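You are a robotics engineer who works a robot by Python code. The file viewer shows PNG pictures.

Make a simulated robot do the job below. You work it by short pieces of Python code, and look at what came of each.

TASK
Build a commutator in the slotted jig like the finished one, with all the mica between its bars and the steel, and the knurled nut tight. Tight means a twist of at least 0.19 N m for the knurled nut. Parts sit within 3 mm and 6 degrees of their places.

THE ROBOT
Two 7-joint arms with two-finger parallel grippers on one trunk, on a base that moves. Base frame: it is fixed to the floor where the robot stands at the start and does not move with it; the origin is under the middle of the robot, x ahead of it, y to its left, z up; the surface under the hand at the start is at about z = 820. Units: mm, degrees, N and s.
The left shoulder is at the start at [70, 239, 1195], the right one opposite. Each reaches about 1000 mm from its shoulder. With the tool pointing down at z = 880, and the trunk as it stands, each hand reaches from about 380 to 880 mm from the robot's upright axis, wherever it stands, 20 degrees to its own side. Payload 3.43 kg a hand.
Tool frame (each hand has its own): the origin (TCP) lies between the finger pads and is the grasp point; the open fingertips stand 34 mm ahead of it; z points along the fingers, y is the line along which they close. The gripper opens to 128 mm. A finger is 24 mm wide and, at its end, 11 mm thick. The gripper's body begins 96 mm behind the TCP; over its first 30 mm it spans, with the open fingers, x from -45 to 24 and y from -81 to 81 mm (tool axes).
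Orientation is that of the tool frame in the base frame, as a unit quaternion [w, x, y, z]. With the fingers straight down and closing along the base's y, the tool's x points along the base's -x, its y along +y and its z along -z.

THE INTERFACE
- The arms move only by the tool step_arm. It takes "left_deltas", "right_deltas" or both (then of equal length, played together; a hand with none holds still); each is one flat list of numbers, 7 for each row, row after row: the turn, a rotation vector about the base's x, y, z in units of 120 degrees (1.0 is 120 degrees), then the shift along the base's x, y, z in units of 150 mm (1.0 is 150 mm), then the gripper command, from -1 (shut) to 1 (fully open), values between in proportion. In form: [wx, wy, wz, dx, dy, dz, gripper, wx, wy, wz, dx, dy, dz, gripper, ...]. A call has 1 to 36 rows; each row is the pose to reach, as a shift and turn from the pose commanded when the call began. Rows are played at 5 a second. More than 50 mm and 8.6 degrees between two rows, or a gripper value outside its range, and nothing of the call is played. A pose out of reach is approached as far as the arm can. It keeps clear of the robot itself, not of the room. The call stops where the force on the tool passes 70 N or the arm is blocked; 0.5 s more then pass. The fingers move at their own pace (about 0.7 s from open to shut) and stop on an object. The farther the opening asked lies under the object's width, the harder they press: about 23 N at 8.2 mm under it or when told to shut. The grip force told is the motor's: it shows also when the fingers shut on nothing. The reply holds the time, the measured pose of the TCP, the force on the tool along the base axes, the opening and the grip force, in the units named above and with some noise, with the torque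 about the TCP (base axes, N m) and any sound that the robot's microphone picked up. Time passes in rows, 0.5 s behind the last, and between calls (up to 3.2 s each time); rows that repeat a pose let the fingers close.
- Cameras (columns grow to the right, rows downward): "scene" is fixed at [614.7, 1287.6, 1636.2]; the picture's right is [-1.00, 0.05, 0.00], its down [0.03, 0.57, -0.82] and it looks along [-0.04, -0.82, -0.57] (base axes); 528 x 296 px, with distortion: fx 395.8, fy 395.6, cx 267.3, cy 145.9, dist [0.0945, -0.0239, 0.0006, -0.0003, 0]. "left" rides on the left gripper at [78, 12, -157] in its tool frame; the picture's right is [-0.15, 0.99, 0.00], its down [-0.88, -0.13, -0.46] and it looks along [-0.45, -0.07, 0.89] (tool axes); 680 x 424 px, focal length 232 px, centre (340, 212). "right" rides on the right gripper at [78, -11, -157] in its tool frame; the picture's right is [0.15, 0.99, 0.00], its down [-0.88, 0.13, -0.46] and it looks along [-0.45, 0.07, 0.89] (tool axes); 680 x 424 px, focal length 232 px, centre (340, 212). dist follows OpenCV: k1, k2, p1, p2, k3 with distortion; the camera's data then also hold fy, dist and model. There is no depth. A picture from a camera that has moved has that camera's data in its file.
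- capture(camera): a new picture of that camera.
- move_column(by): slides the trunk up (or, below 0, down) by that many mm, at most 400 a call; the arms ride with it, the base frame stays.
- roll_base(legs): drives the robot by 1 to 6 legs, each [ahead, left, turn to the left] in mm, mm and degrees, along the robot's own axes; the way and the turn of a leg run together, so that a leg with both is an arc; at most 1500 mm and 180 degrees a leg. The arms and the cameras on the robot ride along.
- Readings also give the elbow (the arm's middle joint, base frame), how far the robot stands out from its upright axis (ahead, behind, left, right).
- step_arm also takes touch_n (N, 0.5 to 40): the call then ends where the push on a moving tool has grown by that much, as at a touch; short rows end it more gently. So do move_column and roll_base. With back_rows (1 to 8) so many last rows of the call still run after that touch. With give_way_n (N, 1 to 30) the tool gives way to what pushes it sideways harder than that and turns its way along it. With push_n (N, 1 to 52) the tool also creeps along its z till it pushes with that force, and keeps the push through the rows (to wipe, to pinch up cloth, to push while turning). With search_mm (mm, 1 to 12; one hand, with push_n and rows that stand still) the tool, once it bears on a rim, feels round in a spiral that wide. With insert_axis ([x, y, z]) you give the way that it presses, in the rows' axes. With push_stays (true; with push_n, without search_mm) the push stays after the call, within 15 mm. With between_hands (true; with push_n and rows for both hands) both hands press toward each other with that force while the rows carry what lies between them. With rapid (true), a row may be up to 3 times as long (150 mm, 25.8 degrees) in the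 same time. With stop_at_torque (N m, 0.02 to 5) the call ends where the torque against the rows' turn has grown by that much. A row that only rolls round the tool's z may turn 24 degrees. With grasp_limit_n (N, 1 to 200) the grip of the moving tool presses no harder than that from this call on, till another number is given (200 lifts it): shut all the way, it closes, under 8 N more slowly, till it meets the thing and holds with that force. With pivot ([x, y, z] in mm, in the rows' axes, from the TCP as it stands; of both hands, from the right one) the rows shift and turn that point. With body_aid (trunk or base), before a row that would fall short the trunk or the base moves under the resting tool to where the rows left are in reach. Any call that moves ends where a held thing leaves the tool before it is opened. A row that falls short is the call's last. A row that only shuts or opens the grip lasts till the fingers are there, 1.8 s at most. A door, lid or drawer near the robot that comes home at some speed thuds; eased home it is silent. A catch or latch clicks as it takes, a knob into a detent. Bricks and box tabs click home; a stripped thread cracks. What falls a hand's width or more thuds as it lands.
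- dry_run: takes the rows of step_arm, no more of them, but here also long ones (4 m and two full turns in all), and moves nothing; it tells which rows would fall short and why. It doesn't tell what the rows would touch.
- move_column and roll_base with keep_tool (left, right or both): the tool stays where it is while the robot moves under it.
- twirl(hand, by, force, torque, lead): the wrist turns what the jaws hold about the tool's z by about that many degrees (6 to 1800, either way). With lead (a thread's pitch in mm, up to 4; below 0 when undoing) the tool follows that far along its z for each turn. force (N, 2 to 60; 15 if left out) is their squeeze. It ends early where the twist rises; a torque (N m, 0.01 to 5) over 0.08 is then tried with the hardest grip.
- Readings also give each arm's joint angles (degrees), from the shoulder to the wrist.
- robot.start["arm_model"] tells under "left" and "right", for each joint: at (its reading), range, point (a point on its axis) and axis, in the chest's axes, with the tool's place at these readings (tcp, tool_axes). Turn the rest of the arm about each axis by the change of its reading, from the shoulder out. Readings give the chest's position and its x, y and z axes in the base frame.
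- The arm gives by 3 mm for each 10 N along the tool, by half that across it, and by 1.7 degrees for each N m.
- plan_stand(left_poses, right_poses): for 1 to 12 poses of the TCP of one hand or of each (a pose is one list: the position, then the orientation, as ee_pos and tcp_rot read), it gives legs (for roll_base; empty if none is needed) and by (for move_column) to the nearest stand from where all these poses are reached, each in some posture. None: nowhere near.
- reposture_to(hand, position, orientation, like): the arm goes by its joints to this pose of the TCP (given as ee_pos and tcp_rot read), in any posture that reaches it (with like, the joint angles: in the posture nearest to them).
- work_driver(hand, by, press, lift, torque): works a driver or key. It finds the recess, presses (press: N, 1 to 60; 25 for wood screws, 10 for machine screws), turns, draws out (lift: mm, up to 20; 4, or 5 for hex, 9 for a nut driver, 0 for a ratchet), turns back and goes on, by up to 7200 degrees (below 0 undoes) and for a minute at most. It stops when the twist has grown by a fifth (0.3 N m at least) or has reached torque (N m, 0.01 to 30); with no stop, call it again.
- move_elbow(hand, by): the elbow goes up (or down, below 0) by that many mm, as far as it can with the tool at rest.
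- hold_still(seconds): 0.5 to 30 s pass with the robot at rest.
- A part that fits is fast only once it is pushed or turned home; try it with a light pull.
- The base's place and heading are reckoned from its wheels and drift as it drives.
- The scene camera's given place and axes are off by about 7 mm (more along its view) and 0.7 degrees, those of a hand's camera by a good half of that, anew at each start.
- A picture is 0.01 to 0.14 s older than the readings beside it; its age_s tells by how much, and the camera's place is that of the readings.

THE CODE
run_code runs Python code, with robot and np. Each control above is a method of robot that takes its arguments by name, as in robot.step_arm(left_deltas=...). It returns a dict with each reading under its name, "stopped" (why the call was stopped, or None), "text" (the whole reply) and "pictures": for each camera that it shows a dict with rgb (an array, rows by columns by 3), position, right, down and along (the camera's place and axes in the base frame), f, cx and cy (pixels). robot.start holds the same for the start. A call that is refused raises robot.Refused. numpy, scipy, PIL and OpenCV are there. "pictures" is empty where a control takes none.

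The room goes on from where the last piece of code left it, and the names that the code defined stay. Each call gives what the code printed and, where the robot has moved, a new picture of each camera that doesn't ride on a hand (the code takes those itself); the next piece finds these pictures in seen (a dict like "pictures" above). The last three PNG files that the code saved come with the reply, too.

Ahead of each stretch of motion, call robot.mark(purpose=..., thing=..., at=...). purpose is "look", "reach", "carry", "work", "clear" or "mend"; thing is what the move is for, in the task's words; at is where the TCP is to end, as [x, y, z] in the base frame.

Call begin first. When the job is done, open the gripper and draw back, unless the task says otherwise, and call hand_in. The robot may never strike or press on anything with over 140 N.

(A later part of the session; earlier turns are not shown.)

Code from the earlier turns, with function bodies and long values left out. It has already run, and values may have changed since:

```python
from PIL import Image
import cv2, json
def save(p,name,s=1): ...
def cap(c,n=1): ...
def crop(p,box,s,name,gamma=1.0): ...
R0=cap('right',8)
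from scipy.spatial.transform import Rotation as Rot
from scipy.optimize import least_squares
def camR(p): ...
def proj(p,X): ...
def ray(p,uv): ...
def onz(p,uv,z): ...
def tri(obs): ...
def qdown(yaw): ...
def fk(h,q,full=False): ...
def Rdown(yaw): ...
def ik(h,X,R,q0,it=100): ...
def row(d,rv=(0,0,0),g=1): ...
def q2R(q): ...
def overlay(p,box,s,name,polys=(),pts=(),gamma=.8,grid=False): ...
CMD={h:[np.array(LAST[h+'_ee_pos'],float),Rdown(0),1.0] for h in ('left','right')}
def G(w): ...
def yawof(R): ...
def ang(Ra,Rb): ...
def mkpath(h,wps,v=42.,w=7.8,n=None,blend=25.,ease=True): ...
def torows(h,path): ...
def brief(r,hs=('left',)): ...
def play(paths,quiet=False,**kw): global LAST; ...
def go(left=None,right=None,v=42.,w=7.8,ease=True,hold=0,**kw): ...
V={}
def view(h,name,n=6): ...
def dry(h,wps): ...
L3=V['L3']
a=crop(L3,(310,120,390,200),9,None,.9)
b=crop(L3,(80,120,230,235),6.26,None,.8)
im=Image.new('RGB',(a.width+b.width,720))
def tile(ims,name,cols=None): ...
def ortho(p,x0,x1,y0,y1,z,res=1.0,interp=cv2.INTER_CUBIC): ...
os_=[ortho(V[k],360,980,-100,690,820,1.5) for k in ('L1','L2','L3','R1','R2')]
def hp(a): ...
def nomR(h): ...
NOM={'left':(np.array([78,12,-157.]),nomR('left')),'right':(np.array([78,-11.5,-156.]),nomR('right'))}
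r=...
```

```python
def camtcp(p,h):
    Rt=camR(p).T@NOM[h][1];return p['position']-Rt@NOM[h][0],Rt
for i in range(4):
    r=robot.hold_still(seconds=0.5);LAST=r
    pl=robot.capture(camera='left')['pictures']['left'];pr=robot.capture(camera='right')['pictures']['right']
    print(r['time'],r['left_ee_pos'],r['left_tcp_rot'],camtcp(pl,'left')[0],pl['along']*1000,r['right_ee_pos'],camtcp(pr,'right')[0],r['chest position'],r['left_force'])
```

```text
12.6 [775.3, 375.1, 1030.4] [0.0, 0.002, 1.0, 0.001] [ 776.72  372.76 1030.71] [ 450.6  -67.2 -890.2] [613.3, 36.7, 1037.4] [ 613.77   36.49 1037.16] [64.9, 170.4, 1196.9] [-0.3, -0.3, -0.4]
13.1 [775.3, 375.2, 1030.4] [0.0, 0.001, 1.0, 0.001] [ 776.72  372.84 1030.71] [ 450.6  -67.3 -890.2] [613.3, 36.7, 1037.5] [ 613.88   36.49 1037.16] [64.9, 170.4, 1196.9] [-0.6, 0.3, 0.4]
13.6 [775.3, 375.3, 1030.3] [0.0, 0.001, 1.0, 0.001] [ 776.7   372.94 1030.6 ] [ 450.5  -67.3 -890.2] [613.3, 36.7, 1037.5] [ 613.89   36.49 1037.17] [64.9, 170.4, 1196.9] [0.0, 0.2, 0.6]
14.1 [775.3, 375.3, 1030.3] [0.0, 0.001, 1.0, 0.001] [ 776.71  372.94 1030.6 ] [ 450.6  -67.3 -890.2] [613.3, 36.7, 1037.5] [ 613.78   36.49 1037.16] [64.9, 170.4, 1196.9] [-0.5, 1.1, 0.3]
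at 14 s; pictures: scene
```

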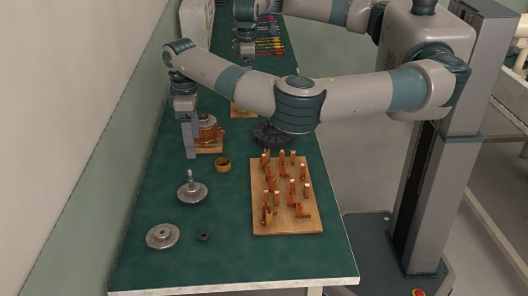

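```python
CAL={h:dict(t=NOM[h][0].copy(),R=NOM[h][1].copy(),f=232.3) for h in NOM}
ZT=820.
SRC='cam'
def toolpose(p,src=None):
    src=src or SRC
    if 'Xc' not in p: p['Xc'],p['Rc']=camtcp(p,p['hand'])
    return (p['Xc'],p['Rc']) if src=='cam' else (p['X'],p['Rc'])
def cal(p,C=None,dv=None,src=None):
    C=C or CAL[p['hand']];X,R=toolpose(p,src)
    if dv is None: dv=p.get('dv')
    if dv is not None: X=X+dv[:3];R=Rot.from_rotvec(np.radians(dv[3:])).as_matrix()@R
    M=C['R']@R.T
    return dict(rgb=p['rgb'],position=X+R@C['t'],right=M[0],down=M[1],along=M[2],f=C['f'],cx=340.,cy=212.,X=X,R=R,w=p['w'],hand=p['hand'])
def matmask(p):
    a=cv2.GaussianBlur(p['rgb'],(0,0),.8).astype(int)
    return ((a[...,1]-a[...,0]>8)&(a[...,0]<95)&(a[...,1]>=a[...,2])).astype(np.uint8)
BOX=(372,950,-520,660);RES=1.5
def matortho(p):
    c=cal(p);c2=dict(c);c2['rgb']=p['rgb'].astype(np.float32)
    o=ortho(c2,*BOX,ZT,RES)
    c2['rgb']=cv2.erode(matmask(p),np.ones((5,5),np.uint8),borderValue=0).astype(np.float32)
    m=(ortho(c2,*BOX,ZT,RES,cv2.INTER_LINEAR)>.99).astype(np.uint8)
    m=cv2.erode(m,np.ones((9,9),np.uint8)).astype(np.float32)
    g=np.log(np.maximum(o[...,1]+.5*o[...,2],1))
    nb=lambda s:cv2.GaussianBlur(g*m,(0,0),s)/np.maximum(cv2.GaussianBlur(m,(0,0),s),1e-3)
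    return ((nb(1.2)-nb(6))*m).astype(np.float32),m
def matchviews(ka,kb,oc,hw=16,sr=8,step=16,thr=.75):
    (A,ma),(B,mb)=oc[ka],oc[kb];out=[]
    ca,cb=cal(V[ka]),cal(V[kb])
    for i in range(hw+sr,A.shape[0]-hw-sr-1,step):
        for j in range(hw+sr,A.shape[1]-hw-sr-1,step):
            if ma[i-hw:i+hw+1,j-hw:j+hw+1].mean()<.97 or mb[i-hw:i+hw+1,j-hw:j+hw+1].mean()<.97: continue
            c=cv2.matchTemplate(B[i-hw-sr:i+hw+sr+1,j-hw-sr:j+hw+sr+1],A[i-hw:i+hw+1,j-hw:j+hw+1],cv2.TM_CCOEFF_NORMED)
            a,b=np.unravel_index(c.argmax(),c.shape)
            if c[a,b]<thr or a in(0,2*sr) or b in (0,2*sr): continue
            gx=np.array([(c[a+1,b]-c[a-1,b])/2,(c[a,b+1]-c[a,b-1])/2])
            H=np.array([[c[a+1,b]+c[a-1,b]-2*c[a,b],(c[a+1,b+1]+c[a-1,b-1]-c[a+1,b-1]-c[a-1,b+1])/4],[0,c[a,b+1]+c[a,b-1]-2*c[a,b]]]);H[1,0]=H[0,1]
            d=-np.linalg.solve(H,gx)+[a-sr,b-sr]
            Pa=np.array([BOX[0]+i*RES,BOX[2]+j*RES,ZT]);Pb=Pa+np.r_[d*RES,0]
            out.append(np.r_[proj(ca,Pa)[0],proj(cb,Pb)[0]])
    return np.array(out).reshape(-1,4)
def onzv(c,uv,z):
    d=np.c_[(uv[:,0]-c['cx'])/c['f'],(uv[:,1]-c['cy'])/c['f'],np.ones(len(uv))]@np.array([c['right'],c['down'],c['along']])
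    return c['position']+d*((z-c['position'][2])/d[:,2])[:,None]
FING={'left':[(127.7,[(266.3,187.5),(273.6,211.2),(420.5,165.1),(420.5,191.5)]),(89.7,[(288.2,183.9),(294.8,208.0),(396.5,168.5),(397.8,194.3)])],
      'right':[(127.9,[(263.5,168.3),(263.5,194.0),(414.3,189.5),(406.5,212.3)]),(120,[(268.7,168.7),(268.7,194.0),(409.7,188.7),(402.2,211.7)])]}
def allmatch(keys,**kw):
    oc={k:matortho(V[k]) for k in keys};M={}
    for i,a in enumerate(keys):
        for b in keys[i+1:]:
            m=matchviews(a,b,oc,**kw)
            if len(m)>=4: M[a,b]=m
    return M
def BA(keys,M,src,sv=(1.,.1),fsig=1.,verbose=True,ztsig=5.,tipsig=3.):
    def unpack(x):
        C={}
        for i,h in enumerate(('left','right')):
            y=x[7*i:7*i+7];C[h]=dict(t=NOM[h][0]+y[:3],R=Rot.from_rotvec(np.radians(y[3:6])).as_matrix()@NOM[h][1],f=232.3+y[6])
        return C,820+x[14],34+x[15],12+x[16],{k:x[17+6*i:23+6*i] for i,k in enumerate(keys)}
    def res(x,parts=False):
        C,zt,tz,hx,dv=unpack(x);cs={k:cal(V[k],C[V[k]['hand']],dv[k],src) for k in keys}
        r1=[]
        for (a,b),m in M.items():
            r1.append(((onzv(cs[a],m[:,:2],zt)-onzv(cs[b],m[:,2:],zt))[:,:2]/.7).ravel())
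        r1=np.concatenate(r1);r2=[]
        for h in FING:
            c=dict(position=C[h]['t'],right=C[h]['R'][0],down=C[h]['R'][1],along=C[h]['R'][2],f=C[h]['f'],cx=340,cy=212)
            for w,uv in FING[h]:
                r2.append((proj(c,[[hx,-w/2,tz],[-hx,-w/2,tz],[hx,w/2,tz],[-hx,w/2,tz]])-uv).ravel()/.3)
        r2=np.concatenate(r2)
        pr=np.r_[x[:14]/np.tile([5,5,5,.5,.5,.5,fsig],2),x[14]/ztsig,x[15]/tipsig,x[16]/1,x[17:]/np.tile([sv[0]]*3+[sv[1]]*3,len(keys))]
        if parts: return r1,r2,pr
        return np.r_[r1/(1+(r1/2)**2)**.25,r2,pr]
    s=least_squares(res,np.zeros(17+6*len(keys)));x=s.x
    r1,r2,pr=res(x,True)
    if verbose:
        sd=np.sqrt(np.diag(np.linalg.inv(s.jac.T@s.jac)))
        print(src,'cost',round(s.cost,1),'med',np.median(abs(r1))*.7,'fing',r2.std()*.3,'prior',(pr**2).sum())
        print(' L',x[:7],'\n  sd',sd[:7],'\n R',x[7:14],'\n  sd',sd[7:14],'\n zt,tip,hx',x[14:17],sd[14:17])
        for i,k in enumerate(keys): print('  ',k,x[17+6*i:23+6*i])
    return unpack(x)
keys=['L1','L2','L3','R1','R2']
M=allmatch(keys);print({k:len(v) for k,v in M.items()})
for src in('cam','ee'): out=BA(keys,M,src)
out=BA(keys,M,'cam',fsig=8)
```

```text
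{('L1', 'L2'): 72, ('L1', 'L3'): 36, ('L1', 'R1'): 8, ('L1', 'R2'): 7, ('L2', 'L3'): 60, ('L2', 'R1'): 25, ('L2', 'R2'): 10, ('L3', 'R1'): 94, ('L3', 'R2'): 21, ('R1', 'R2'): 63}
cam cost 175.6 med 0.25428723825130817 fing 0.20299904237771668 prior 20.77078305072435
 L [-6.36 -2.45  6.08  0.1   0.5   0.   -0.1 ] 
  sd [0.61 0.35 2.14 0.11 0.08 0.06 0.79] 
 R [-0.82 -0.05  1.03  0.65 -0.31 -0.07  0.72] 
  sd [0.6  0.42 2.15 0.13 0.1  0.06 0.76] 
 zt,tip,hx [ 0.3  -2.49 -0.61] [2.22 2.09 0.07]
   L1 [ 0.58  0.12 -0.28 -0.06 -0.01 -0.04]
   L2 [-0.57 -0.43  0.71  0.09 -0.03 -0.12]
   L3 [-0.48  0.49 -0.79 -0.    0.05  0.06]
   R1 [ 1.13 -1.26 -0.4  -0.01 -0.03  0.09]
   R2 [-0.65  1.08  0.74 -0.04  0.01  0.06]
ee cost 174.3 med 0.2531566472426335 fing 0.20456192092461056 prior 16.758983947125646
 L [-6.25 -2.35  5.74  0.13  0.52  0.01 -0.03] 
  sd [0.61 0.35 2.14 0.11 0.08 0.06 0.79] 
 R [-1.03  0.16  0.92  0.62 -0.26 -0.06  0.35] 
  sd [0.6  0.41 2.15 0.13 0.1  0.06 0.76] 
 zt,tip,hx [-1.05 -2.83 -0.61] [2.22 2.09 0.07]
   L1 [ 0.2  -0.36  0.81 -0.07 -0.01 -0.05]
   L2 [ 0.49  0.23  0.02  0.1  -0.05 -0.12]
   L3 [-0.28 -0.54 -0.86 -0.01  0.05  0.07]
   R1 [ 0.29  0.34 -0.35 -0.01 -0.03  0.1 ]
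   R2 [-0.7   0.34  0.43 -0.04  0.01  0.06]
cam cost 174.8 med 0.2588226868250558 fing 0.20245834624885628 prior 20.164146655364025
 L [-5.59 -2.33  5.47  0.19  0.5  -0.01  1.2 ] 
  sd [1.15 0.44 2.27 0.17 0.09 0.07 1.74] 
 R [ 0.19 -0.26  0.15  0.76 -0.32 -0.06  2.36] 
  sd [1.07 0.45 2.26 0.16 0.11 0.06 1.59] 
 zt,tip,hx [-0.56 -2.26 -0.6 ] [2.37 2.1  0.07]
   L1 [ 0.43  0.04 -0.06 -0.06 -0.02 -0.04]
   L2 [-0.45 -0.48  0.66  0.09 -0.04 -0.12]
   L3 [-0.24  0.52 -1.03 -0.    0.06  0.05]
   R1 [ 0.94 -1.32 -0.25 -0.01 -0.02  0.09]
   R2 [-0.67  1.23  0.71 -0.04 -0.    0.06]
at 14 s; pictures: none, as the robot has not moved
```

```python
SRC='ee'
def adopt(out,keys):
    global ZT
    C,ZT,tz,hx,dv=out;CAL.update(C)
    for k in keys: V[k]['dv']=dv[k]
adopt(BA(keys,M,'ee',sv=(.6,.08),verbose=False,ztsig=2),keys);print(ZT)
from scipy.ndimage import map_coordinates
def circ(c,r,z,a0=0,a1=360,n=48):
    t=np.radians(np.linspace(a0,a1,n));return np.c_[c[0]+r*np.cos(t),c[1]+r*np.sin(t),np.full(n,z)]
def seg(a,b,n=8): return np.linspace(np.array(a,float),np.array(b,float),n)
def edgesearch(c,P_,sr=2.5,minc=6):
    uv=proj(c,P_);t=np.gradient(uv,axis=0);t/=np.linalg.norm(t,axis=1)[:,None]+1e-9;nr=np.c_[-t[:,1],t[:,0]]
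    s=np.arange(-sr-1,sr+1.01,.25);prof=0
    for o in(-.7,0,.7):
        q=uv[:,None]+s[None,:,None]*nr[:,None]+o*t[:,None]
        prof=prof+np.stack([map_coordinates(c['rgb'][...,k].astype(np.float32),[q[...,1],q[...,0]],order=1,mode='nearest') for k in range(3)],-1)/3
    prof=np.sqrt(prof+5)*16
    g=np.linalg.norm(prof[:,6:]-prof[:,:-6],axis=2);ss=s[3:-3]
    i=np.clip((g*np.exp(-.5*(ss/(sr*1.2))**2)).argmax(1),1,len(ss)-2);k=np.arange(len(uv))
    a,b,d=g[k,i-1],g[k,i],g[k,i+1];off=ss[i]+.25*np.clip((a-d)/(2*(a-2*b+d)-1e-9),-1,1)
    ok=(b>minc)&(uv[:,0]>3)&(uv[:,0]<676)&(uv[:,1]>3)&(uv[:,1]<420)&(abs(off)<sr-.2)
    return uv+off[:,None]*nr,nr,ok
def edgefit(cams,model,x0,sig=None,srs=(3,2,1.5,1.2),verbose=True,minc=6):
    x=np.array(x0,float);x0=x.copy();sig=np.full(len(x),5.) if sig is None else np.array(sig,float)
    for sr in srs:
        ob=[[edgesearch(c,P_,sr,minc) for P_ in model(x,c)] for c in cams]
        def res(x):
            r=[(((proj(c,P_)-o[0])*o[1]).sum(1)*o[2])/.3 for c,oo in zip(cams,ob) for P_,o in zip(model(x,c),oo)]
            r=np.concatenate(r);return np.r_[r/(1+(r/1.5)**2)**.35,(x-x0)/sig]
        s=least_squares(res,x);x=s.x
    if verbose: print(x,'sd',np.sqrt(np.diag(np.linalg.inv(s.jac.T@s.jac))),'med',np.median(abs(s.fun[s.fun!=0]))*.3)
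    return x
def show(cams,model,x,name,s=None,pad=8,size=520,gamma=.7,cols=3):
    ims=[]
    for c in cams:
        ps=model(x,c);uv=np.concatenate([proj(c,p) for p in ps])
        b=[int(max(0,uv[:,0].min()-pad)),int(max(0,uv[:,1].min()-pad)),int(min(680,uv[:,0].max()+pad)),int(min(424,uv[:,1].max()+pad))]
        ims.append(overlay(c,b,s or size/max(b[2]-b[0],b[3]-b[1]),None,[(p,'red') for p in ps],gamma=gamma))
    if name: tile(ims,name,min(cols,len(ims)))
    return ims
C_=lambda k:cal(V[k])
print('stud top',tri([(C_('L3'),(310+378/9-.5,120+530/9-.5)),(C_('R2'),(1062/2,600/2))]))
print('nut',tri([(C_('L3'),(936.5/2-.5,218/2-.5)),(C_('L2'),(740.5/2-.5,470/2-.5)),(C_('R1'),(1022/2-.5,354/2-.5)),(C_('R2'),(1180/2-.5,515/2-.5))]))
print('cap',tri([(C_('L3'),(917/2-.5,372/2-.5)),(C_('R1'),(967/2-.5,456/2-.5)),(C_('R2'),(1117/2-.5,600/2-.5))]))
print('sleeve',tri([(C_('L3'),(485/2-.5,228/2-.5)),(C_('L2'),(396/2-.5,482/2-.5)),(C_('R1'),(708/2-.5,260/2-.5))]))
print('model',tri([(C_('L3'),(220/2-.5,407/2-.5)),(C_('L2'),(190/2-.5,641/2-.5)),(C_('R1'),(487/2-.5,345/2-.5))]))
tile([crop(V['R2'],(305,0,445,155),6,None,.5),crop(V['L2'],(0,80,115,210),7,None,.5)],'a.png')
tile([crop(V['L2'],(260,235,320,295),9,None,.7),crop(V['R2'],(475,240,545,310),8,None,.7),crop(V['R1'],(385,155,450,220),8,None,.7)],'b.png')
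```

```text
819.4267540615159
stud top (array([792.33, 382.6 , 920.54]), [array([ 0.3, -1.2]), array([-0.5,  0.7])])
nut (array([749.16, 553.12, 829.07]), [array([-0.2, -0. ]), array([0.2, 0. ]), array([-0.1, -0.2]), array([0.1, 0.1])])
cap (array([857.64, 543.87, 838.91]), [array([-0.2, -0.5]), array([0.6, 0.1]), array([-0.6,  0.2])])
sleeve (array([708.29, 247.55, 844.12]), [array([0. , 0.5]), array([0.1, 0.1]), array([ 0.1, -0.5])])
model (array([773.8 , 101.81, 940.51]), [array([-1. , -0.5]), array([ 0.5, -0.3]), array([0.1, 0.6])])
at 14 s; pictures: a.png, b.png
```

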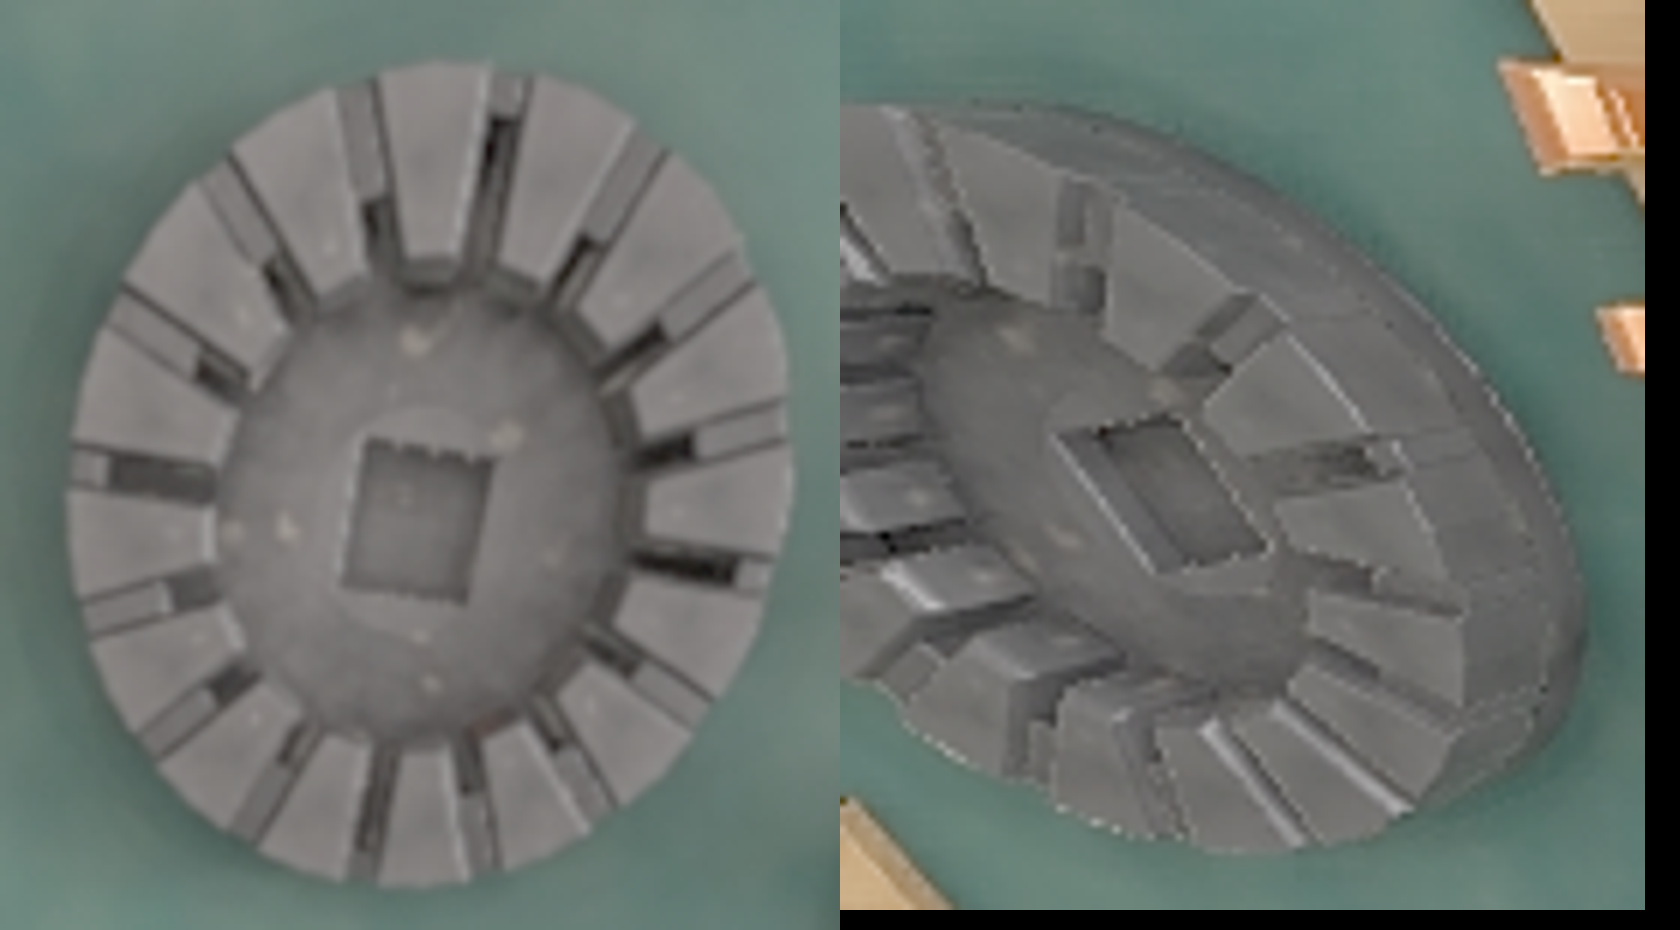

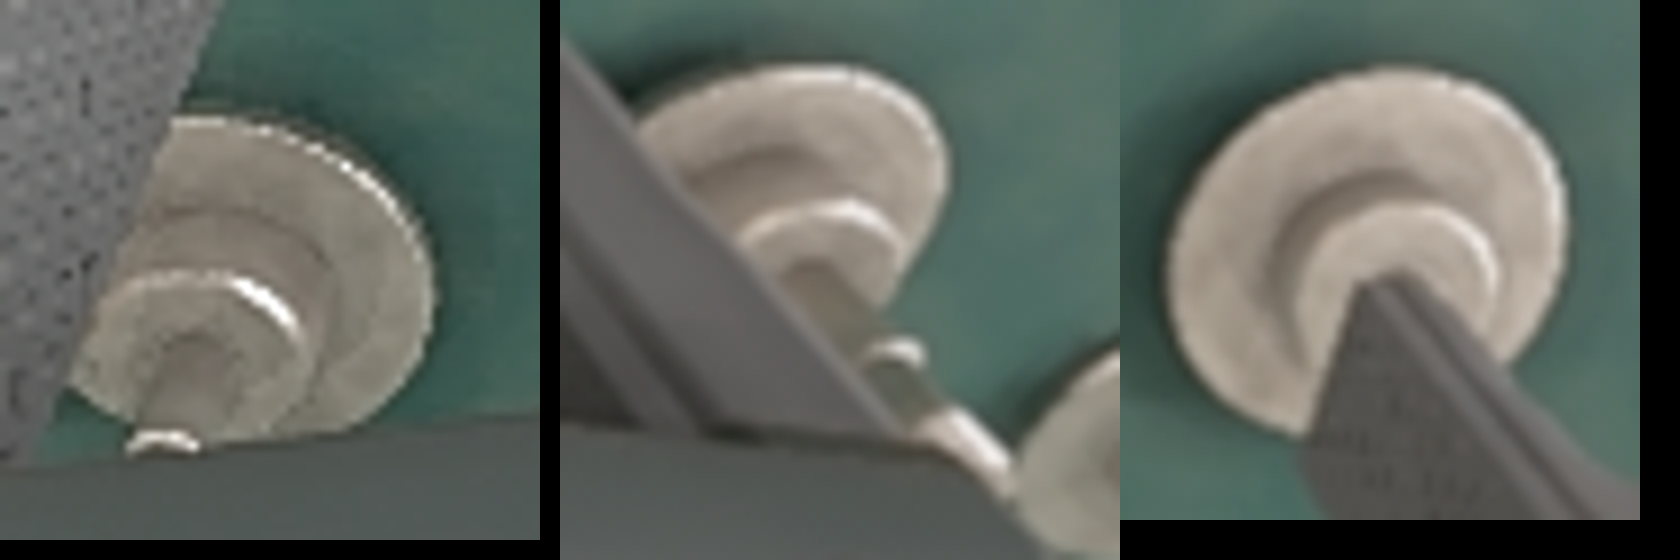

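```python
def hubm(x,c):
    cx,cy,r1,z1,r2,z2,r3,z3,r4,z4=x
    a=np.degrees(np.arctan2(c['position'][1]-cy,c['position'][0]-cx))
    return [circ((cx,cy),r1,z1,a+95,a+265,24),circ((cx,cy),r1,z1,a-85,a+85,24),circ((cx,cy),r2,z2,a-110,a+110,20),circ((cx,cy),r3,z3,a-80,a+80,8),circ((cx,cy),r4,z4,a+60,a+300,12)]
cams=[C_(k) for k in('L3','L2','R1','R2')]
x0=[793,381,45,832,21,853,7.5,885,5.5,918]
xh=edgefit(cams,hubm,x0,sig=[3,3,3,4,3,4,1,6,1,6]);show(cams,hubm,xh,'a.png',cols=2)
def rot2(a): a=np.radians(a);return np.array([[np.cos(a),-np.sin(a),0],[np.sin(a),np.cos(a),0],[0,0,1]])
ims=[Image.fromarray((255*(ortho(C_(k),430,630,-20,180,z,.4)/255.)**.5).astype(np.uint8)) for z in(835,855) for k in('R2','L2','L1')]
tile(ims,'b.png',3)
print(tri([(C_('R2'),(305+368/6-.5,437/6-.5)),(C_('L2'),((1050-840)/7-.5,80+430/7-.5))]))
print(tri([(C_('R2'),(305+498/6-.5,457/6-.5)),(C_('L2'),((1172-840)/7-.5,80+413/7-.5))]))
print(tri([(C_('R2'),(305+468/6-.5,605/6-.5)),(C_('L2'),((1275-840)/7-.5,80+548/7-.5))]))
print(tri([(C_('R2'),(305+340/6-.5,590/6-.5)),(C_('L2'),((1155-840)/7-.5,80+572/7-.5))]))
```

```text
[795.01 381.91  45.82 834.7   22.52 854.92   7.67 888.09   4.79 918.3 ] sd [0.08 0.06 0.06 0.16 0.1  0.24 0.25 0.38 0.12 0.28] med 0.2134578403959629
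(array([508.89,  58.44, 829.43]), [array([ 0.1, -0.6]), array([0.4, 0.4])])
(array([509.01,  88.03, 829.88]), [array([ 0., -0.]), array([0., 0.])])
(array([539.05,  88.51, 828.76]), [array([ 0. , -0.2]), array([0.1, 0.1])])
(array([540.16,  58.11, 829.18]), [array([ 0. , -0.4]), array([0.2, 0.3])])
at 14 s; pictures: a.png, b.png
```

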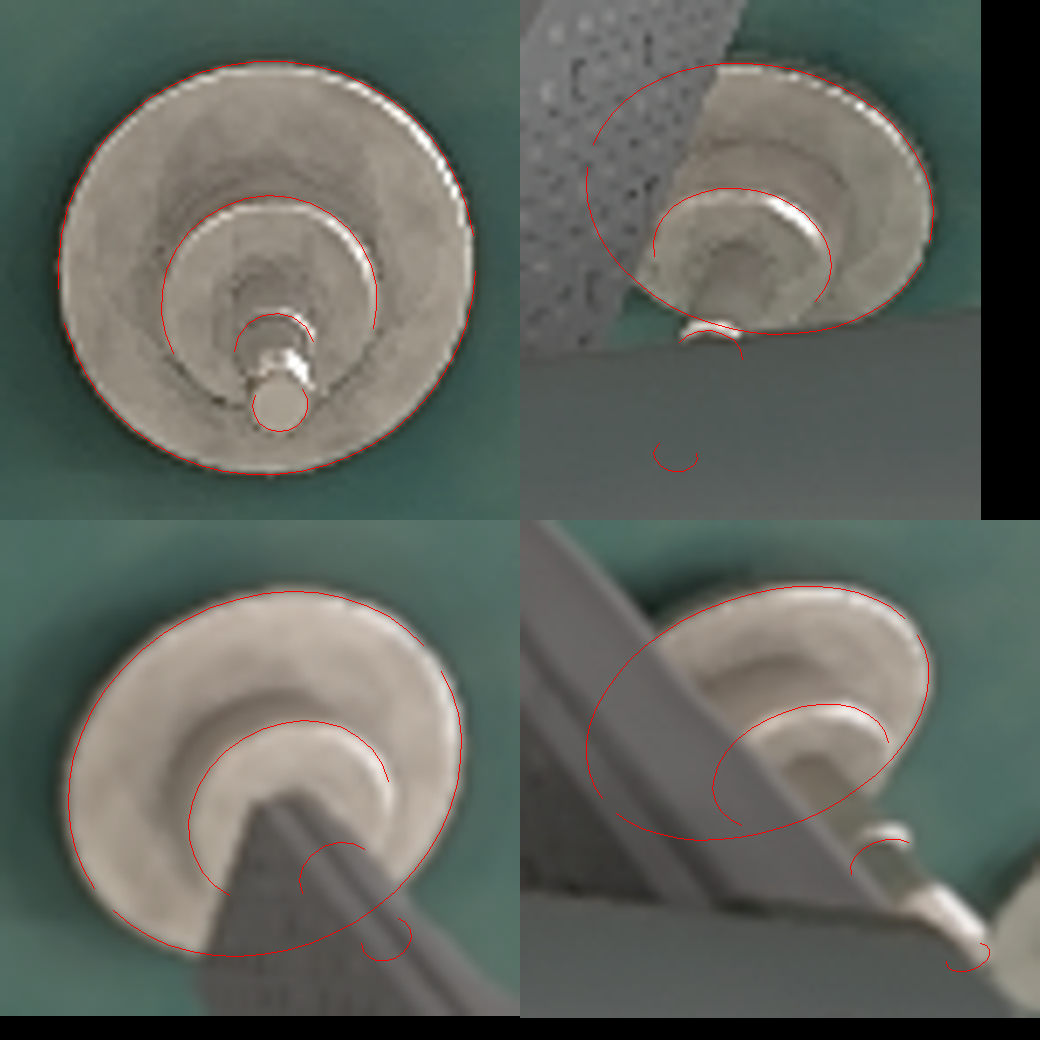

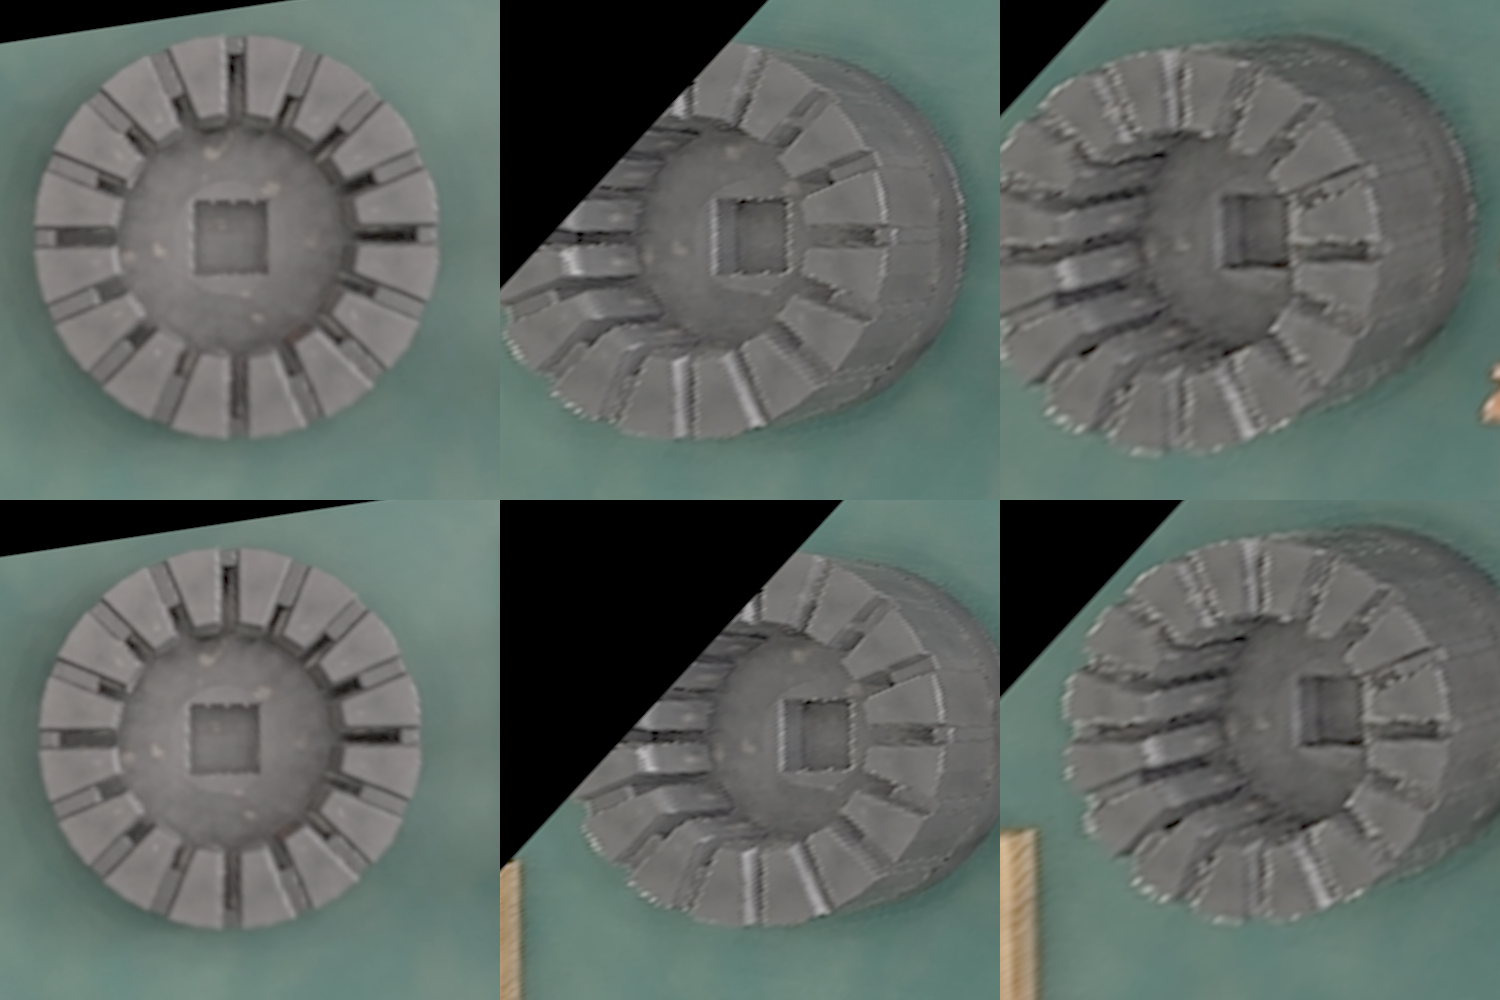

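```python
print('ring1',tri([(C_('R2'),(447/2-.5,289/2-.5)),(C_('R1'),(192/2-.5,66/2-.5))]))
print('ring2',onz(C_('R2'),(279/2-.5,268/2-.5),842))
# CMD for the right hand: take it from the settled reading
CMD['right'][0]=np.array(LAST['right_ee_pos'],float)
robot.mark(purpose='reach',thing='steel hub',at=[795,382,874])
r=go(left=[([795,382,965],None,G(72))],right=[([640,-135,945],None,G(118))])
view('left','L4');view('right','R3')
save(V['L4'],'l.png',2);save(V['R3'],'r.png',2)
```

```text
ring1 (array([ 635.08, -139.31,  830.43]), [array([-0.6,  0.6]), array([ 0.7, -0.6])])
ring2 [ 633.87 -252.3   842.  ]
left t 16.8 pos [795.6, 381.3, 965.8] err [ 0.6 -0.7  0.8] yaw -0.1 rerr [ 0.11 -0.11 -0.11] F [-0.4, 0.1, 0.4] T [0.03, 0.03, 0.04] w 71.5 gf 0.0 q [92.3, 28.7, -93.0, 71.5, 92.3, -88.7, 42.7]
right t 16.8 pos [640.8, -131.7, 943.5] err [ 0.8  3.3 -1.5] yaw -0.1 rerr [-0.23  0.23 -0.11] F [-0.2, -1.2, 0.9] T [0.0, -0.01, 0.01] w 119.1 gf 0.0 q [83.6, 52.2, -83.3, 107.5, -93.3, 92.9, -125.0]
  > left joints allow a turn about the tool's z of: [210.0, -130.0]
  > right joints allow a turn about the tool's z of: [290.0, -40.0]
at 17 s; pictures: scene, l.png, r.png
```

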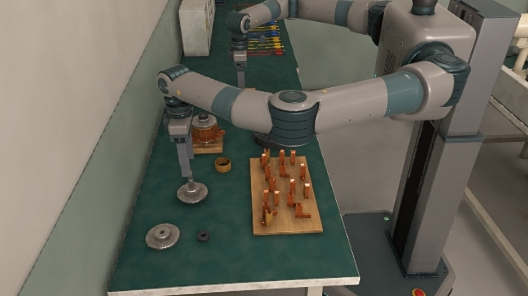

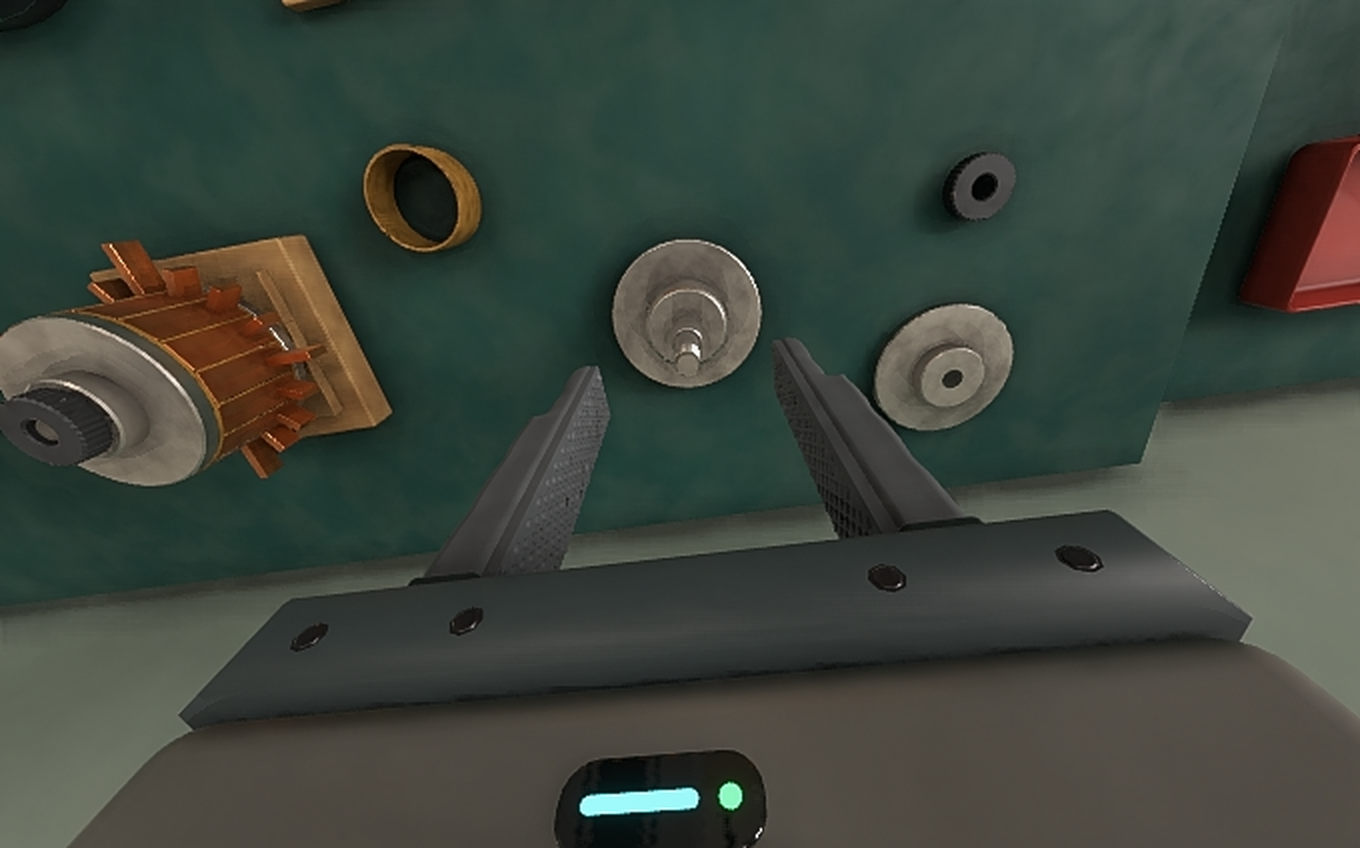

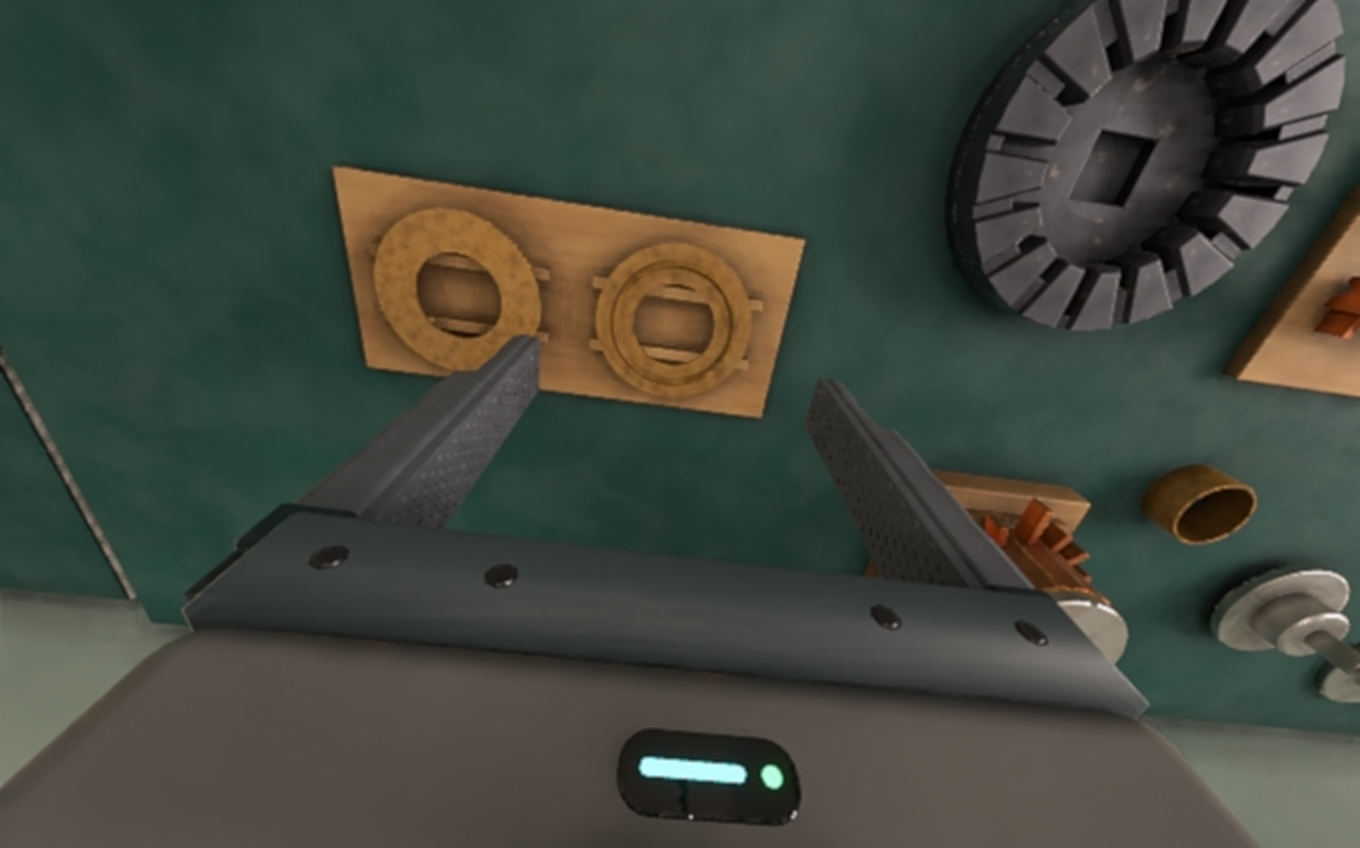

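```python
CMD['right'][0]=CMD['right'][0]+[1.2,3.3,-1.9]
keys=['L1','L2','L3','L4','R1','R2','R3']
M=allmatch(keys);print({k:len(v) for k,v in M.items()})
out=BA(keys,M,'cam',sv=(.6,.08),ztsig=2)
out=BA(keys,M,'ee',sv=(.6,.08),ztsig=2);adopt(out,keys)
cams=[C_(k) for k in('L4','L3','R1','R3')]
xh=edgefit(cams,hubm,xh,sig=[3,3,3,4,3,4,1,6,1,6]);show(cams,hubm,xh,'a.png',cols=2)
tile([crop(V['R3'],(285,110,390,210),8,None,.9),crop(V['R3'],(180,95,285,195),8,None,.9)],'b.png')
crop(V['L4'],(0,105,250,255),6,'c.png',.7)
```

```text
{('L1', 'L2'): 73, ('L1', 'L3'): 41, ('L1', 'L4'): 8, ('L1', 'R1'): 37, ('L1', 'R2'): 16, ('L1', 'R3'): 16, ('L2', 'L3'): 62, ('L2', 'L4'): 21, ('L2', 'R1'): 49, ('L2', 'R2'): 26, ('L2', 'R3'): 13, ('L3', 'L4'): 62, ('L3', 'R1'): 107, ('L3', 'R2'): 49, ('L3', 'R3'): 18, ('L4', 'R1'): 53, ('L4', 'R2'): 24, ('L4', 'R3'): 9, ('R1', 'R2'): 69, ('R1', 'R3'): 28, ('R2', 'R3'): 51}
cam cost 449.6 med 0.2542010757487674 fing 0.23351635054391034 prior 48.6681872895491
 L [-6.67 -2.31  6.33  0.06  0.55 -0.01 -0.46] 
  sd [0.51 0.26 1.6  0.09 0.06 0.05 0.7 ] 
 R [-1.14  0.29  0.93  0.57 -0.24  0.01  0.41] 
  sd [0.45 0.26 1.6  0.08 0.06 0.05 0.58] 
 zt,tip,hx [ 0.11 -2.59 -0.62] [1.52 1.53 0.07]
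   L1 [ 0.28  0.52 -0.45 -0.05 -0.05 -0.02]
   L2 [-0.41 -0.16  0.56  0.06  0.01 -0.09]
   L3 [-0.43  0.48 -0.65 -0.    0.06  0.12]
   L4 [-0.26 -0.75 -0.33  0.01 -0.01 -0.09]
   R1 [ 1.43 -1.4  -0.13  0.05 -0.01  0.07]
   R2 [-0.93  0.31  1.18  0.04 -0.02  0.03]
   R3 [ 0.32  1.   -0.19 -0.15  0.01  0.06]
ee cost 444.2 med 0.25874888236270976 fing 0.2375214602378815 prior 36.95997148196942
 L [-6.42 -2.34  5.62  0.1   0.53  0.01 -0.13] 
  sd [0.51 0.26 1.6  0.09 0.06 0.05 0.7 ] 
 R [-1.11  0.31  0.6   0.58 -0.24  0.04  0.41] 
  sd [0.45 0.26 1.6  0.08 0.06 0.05 0.58] 
 zt,tip,hx [-0.31 -3.01 -0.62] [1.52 1.53 0.07]
   L1 [ 0.29 -0.65  0.83 -0.08 -0.04 -0.03]
   L2 [ 0.79  0.17  0.11  0.07 -0.01 -0.08]
   L3 [-0.28 -0.44 -0.67 -0.01  0.06  0.12]
   L4 [-0.34  0.24 -0.29  0.02 -0.01 -0.08]
   R1 [ 0.56  0.52 -0.04  0.06 -0.01  0.08]
   R2 [-0.52  0.5   0.76  0.04 -0.03  0.04]
   R3 [-0.49 -0.34 -0.68 -0.17  0.03  0.07]
[794.52 381.89  45.47 835.42  22.27 854.96   7.11 887.37   4.79 919.29] sd [0.06 0.04 0.04 0.09 0.08 0.13 0.27 1.14 0.09 0.42] med 0.18565381454794563
at 17 s; pictures: a.png, b.png, c.png
```

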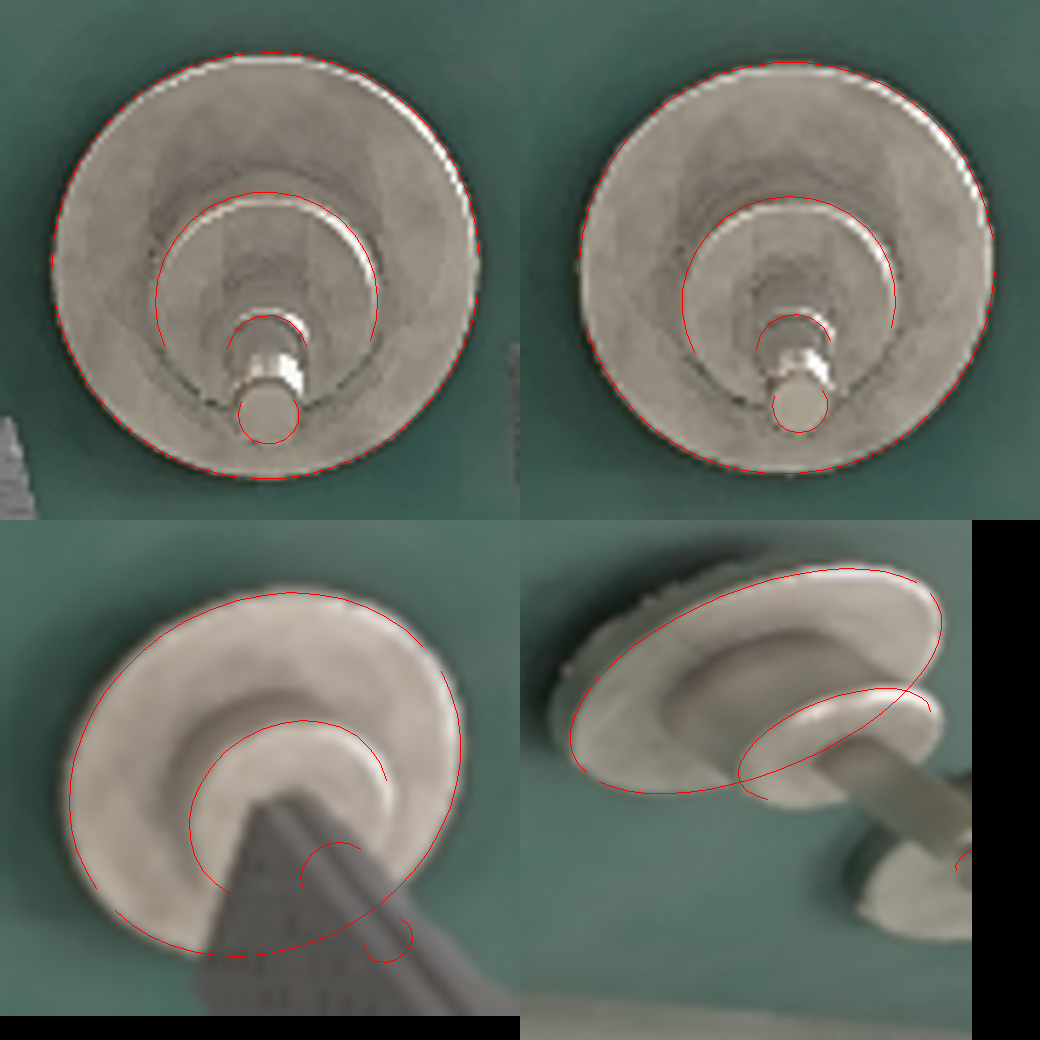

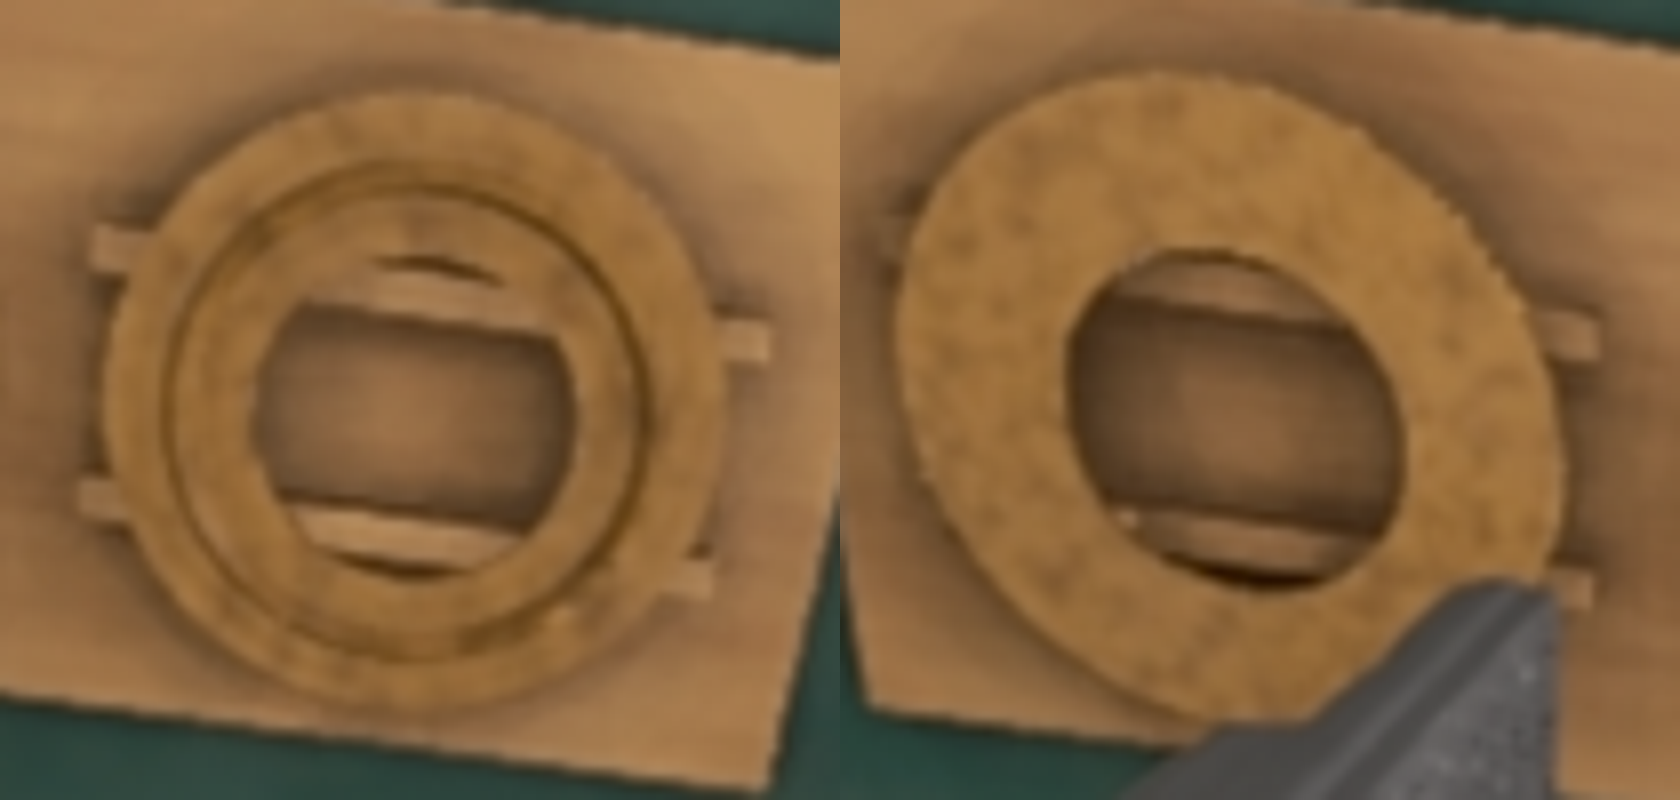

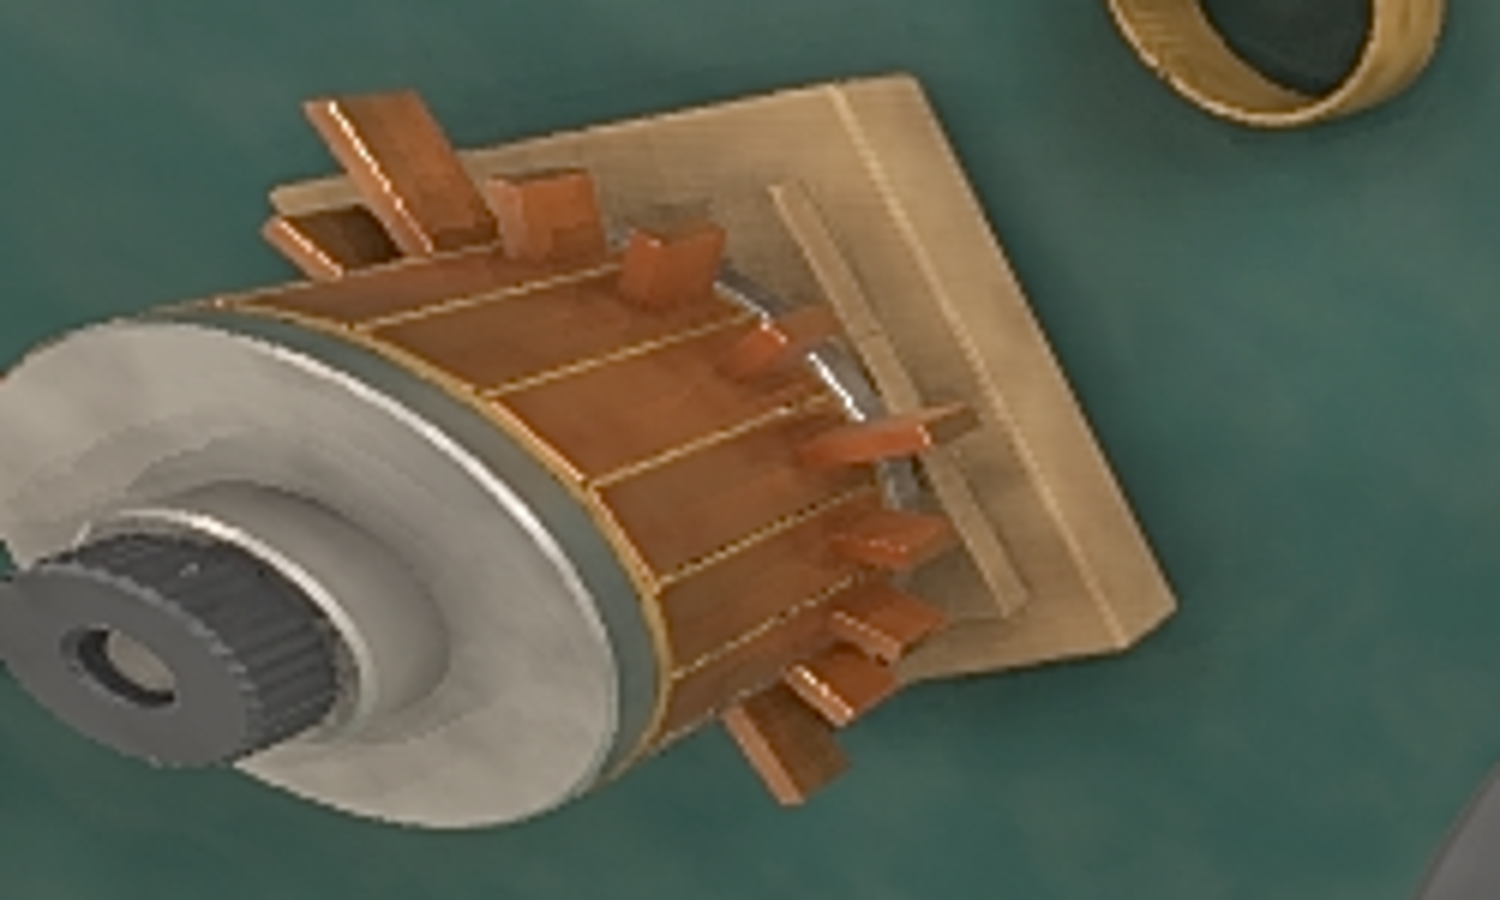

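```python
robot.mark(purpose='reach',thing='steel hub',at=[794.5,382,874])
r=go(left=[([794.3,382.2,873.5],None,G(62))],v=30)
view('left','L5')
r=go(left=[(CMD['left'][0],None,-1)],hold=1)
view('left','L6')
tile([crop(V['L5'],(270,120,420,270),5,None,.8),crop(V['L6'],(270,120,420,270),5,None,.8)],'a.png')
```

```text
left t 18.6 pos [796.2, 381.7, 875.1] err [ 1.9 -0.5  1.6] yaw -0.1 rerr [ 0.23  0.11 -0.11] F [0.6, -0.7, -0.8] T [0.0, -0.02, -0.01] w 61.6 gf 0.0 q [85.7, 27.9, -95.3, 69.7, 88.8, -81.9, 42.0]
  > left joints allow a turn about the tool's z of: [210.0, -130.0]
left t 19.7 pos [796.2, 381.3, 875.0] err [ 1.9 -0.9  1.5] yaw -0.1 rerr [ 0.23  0.23 -0.11] F [-0.9, -1.0, -0.3] T [-0.03, -0.03, -0.03] w 45.8 gf 22.8 q [85.6, 27.8, -95.2, 69.7, 88.8, -81.9, 41.9]
  > left joints allow a turn about the tool's z of: [210.0, -130.0]
at 20 s; pictures: scene, a.png
```

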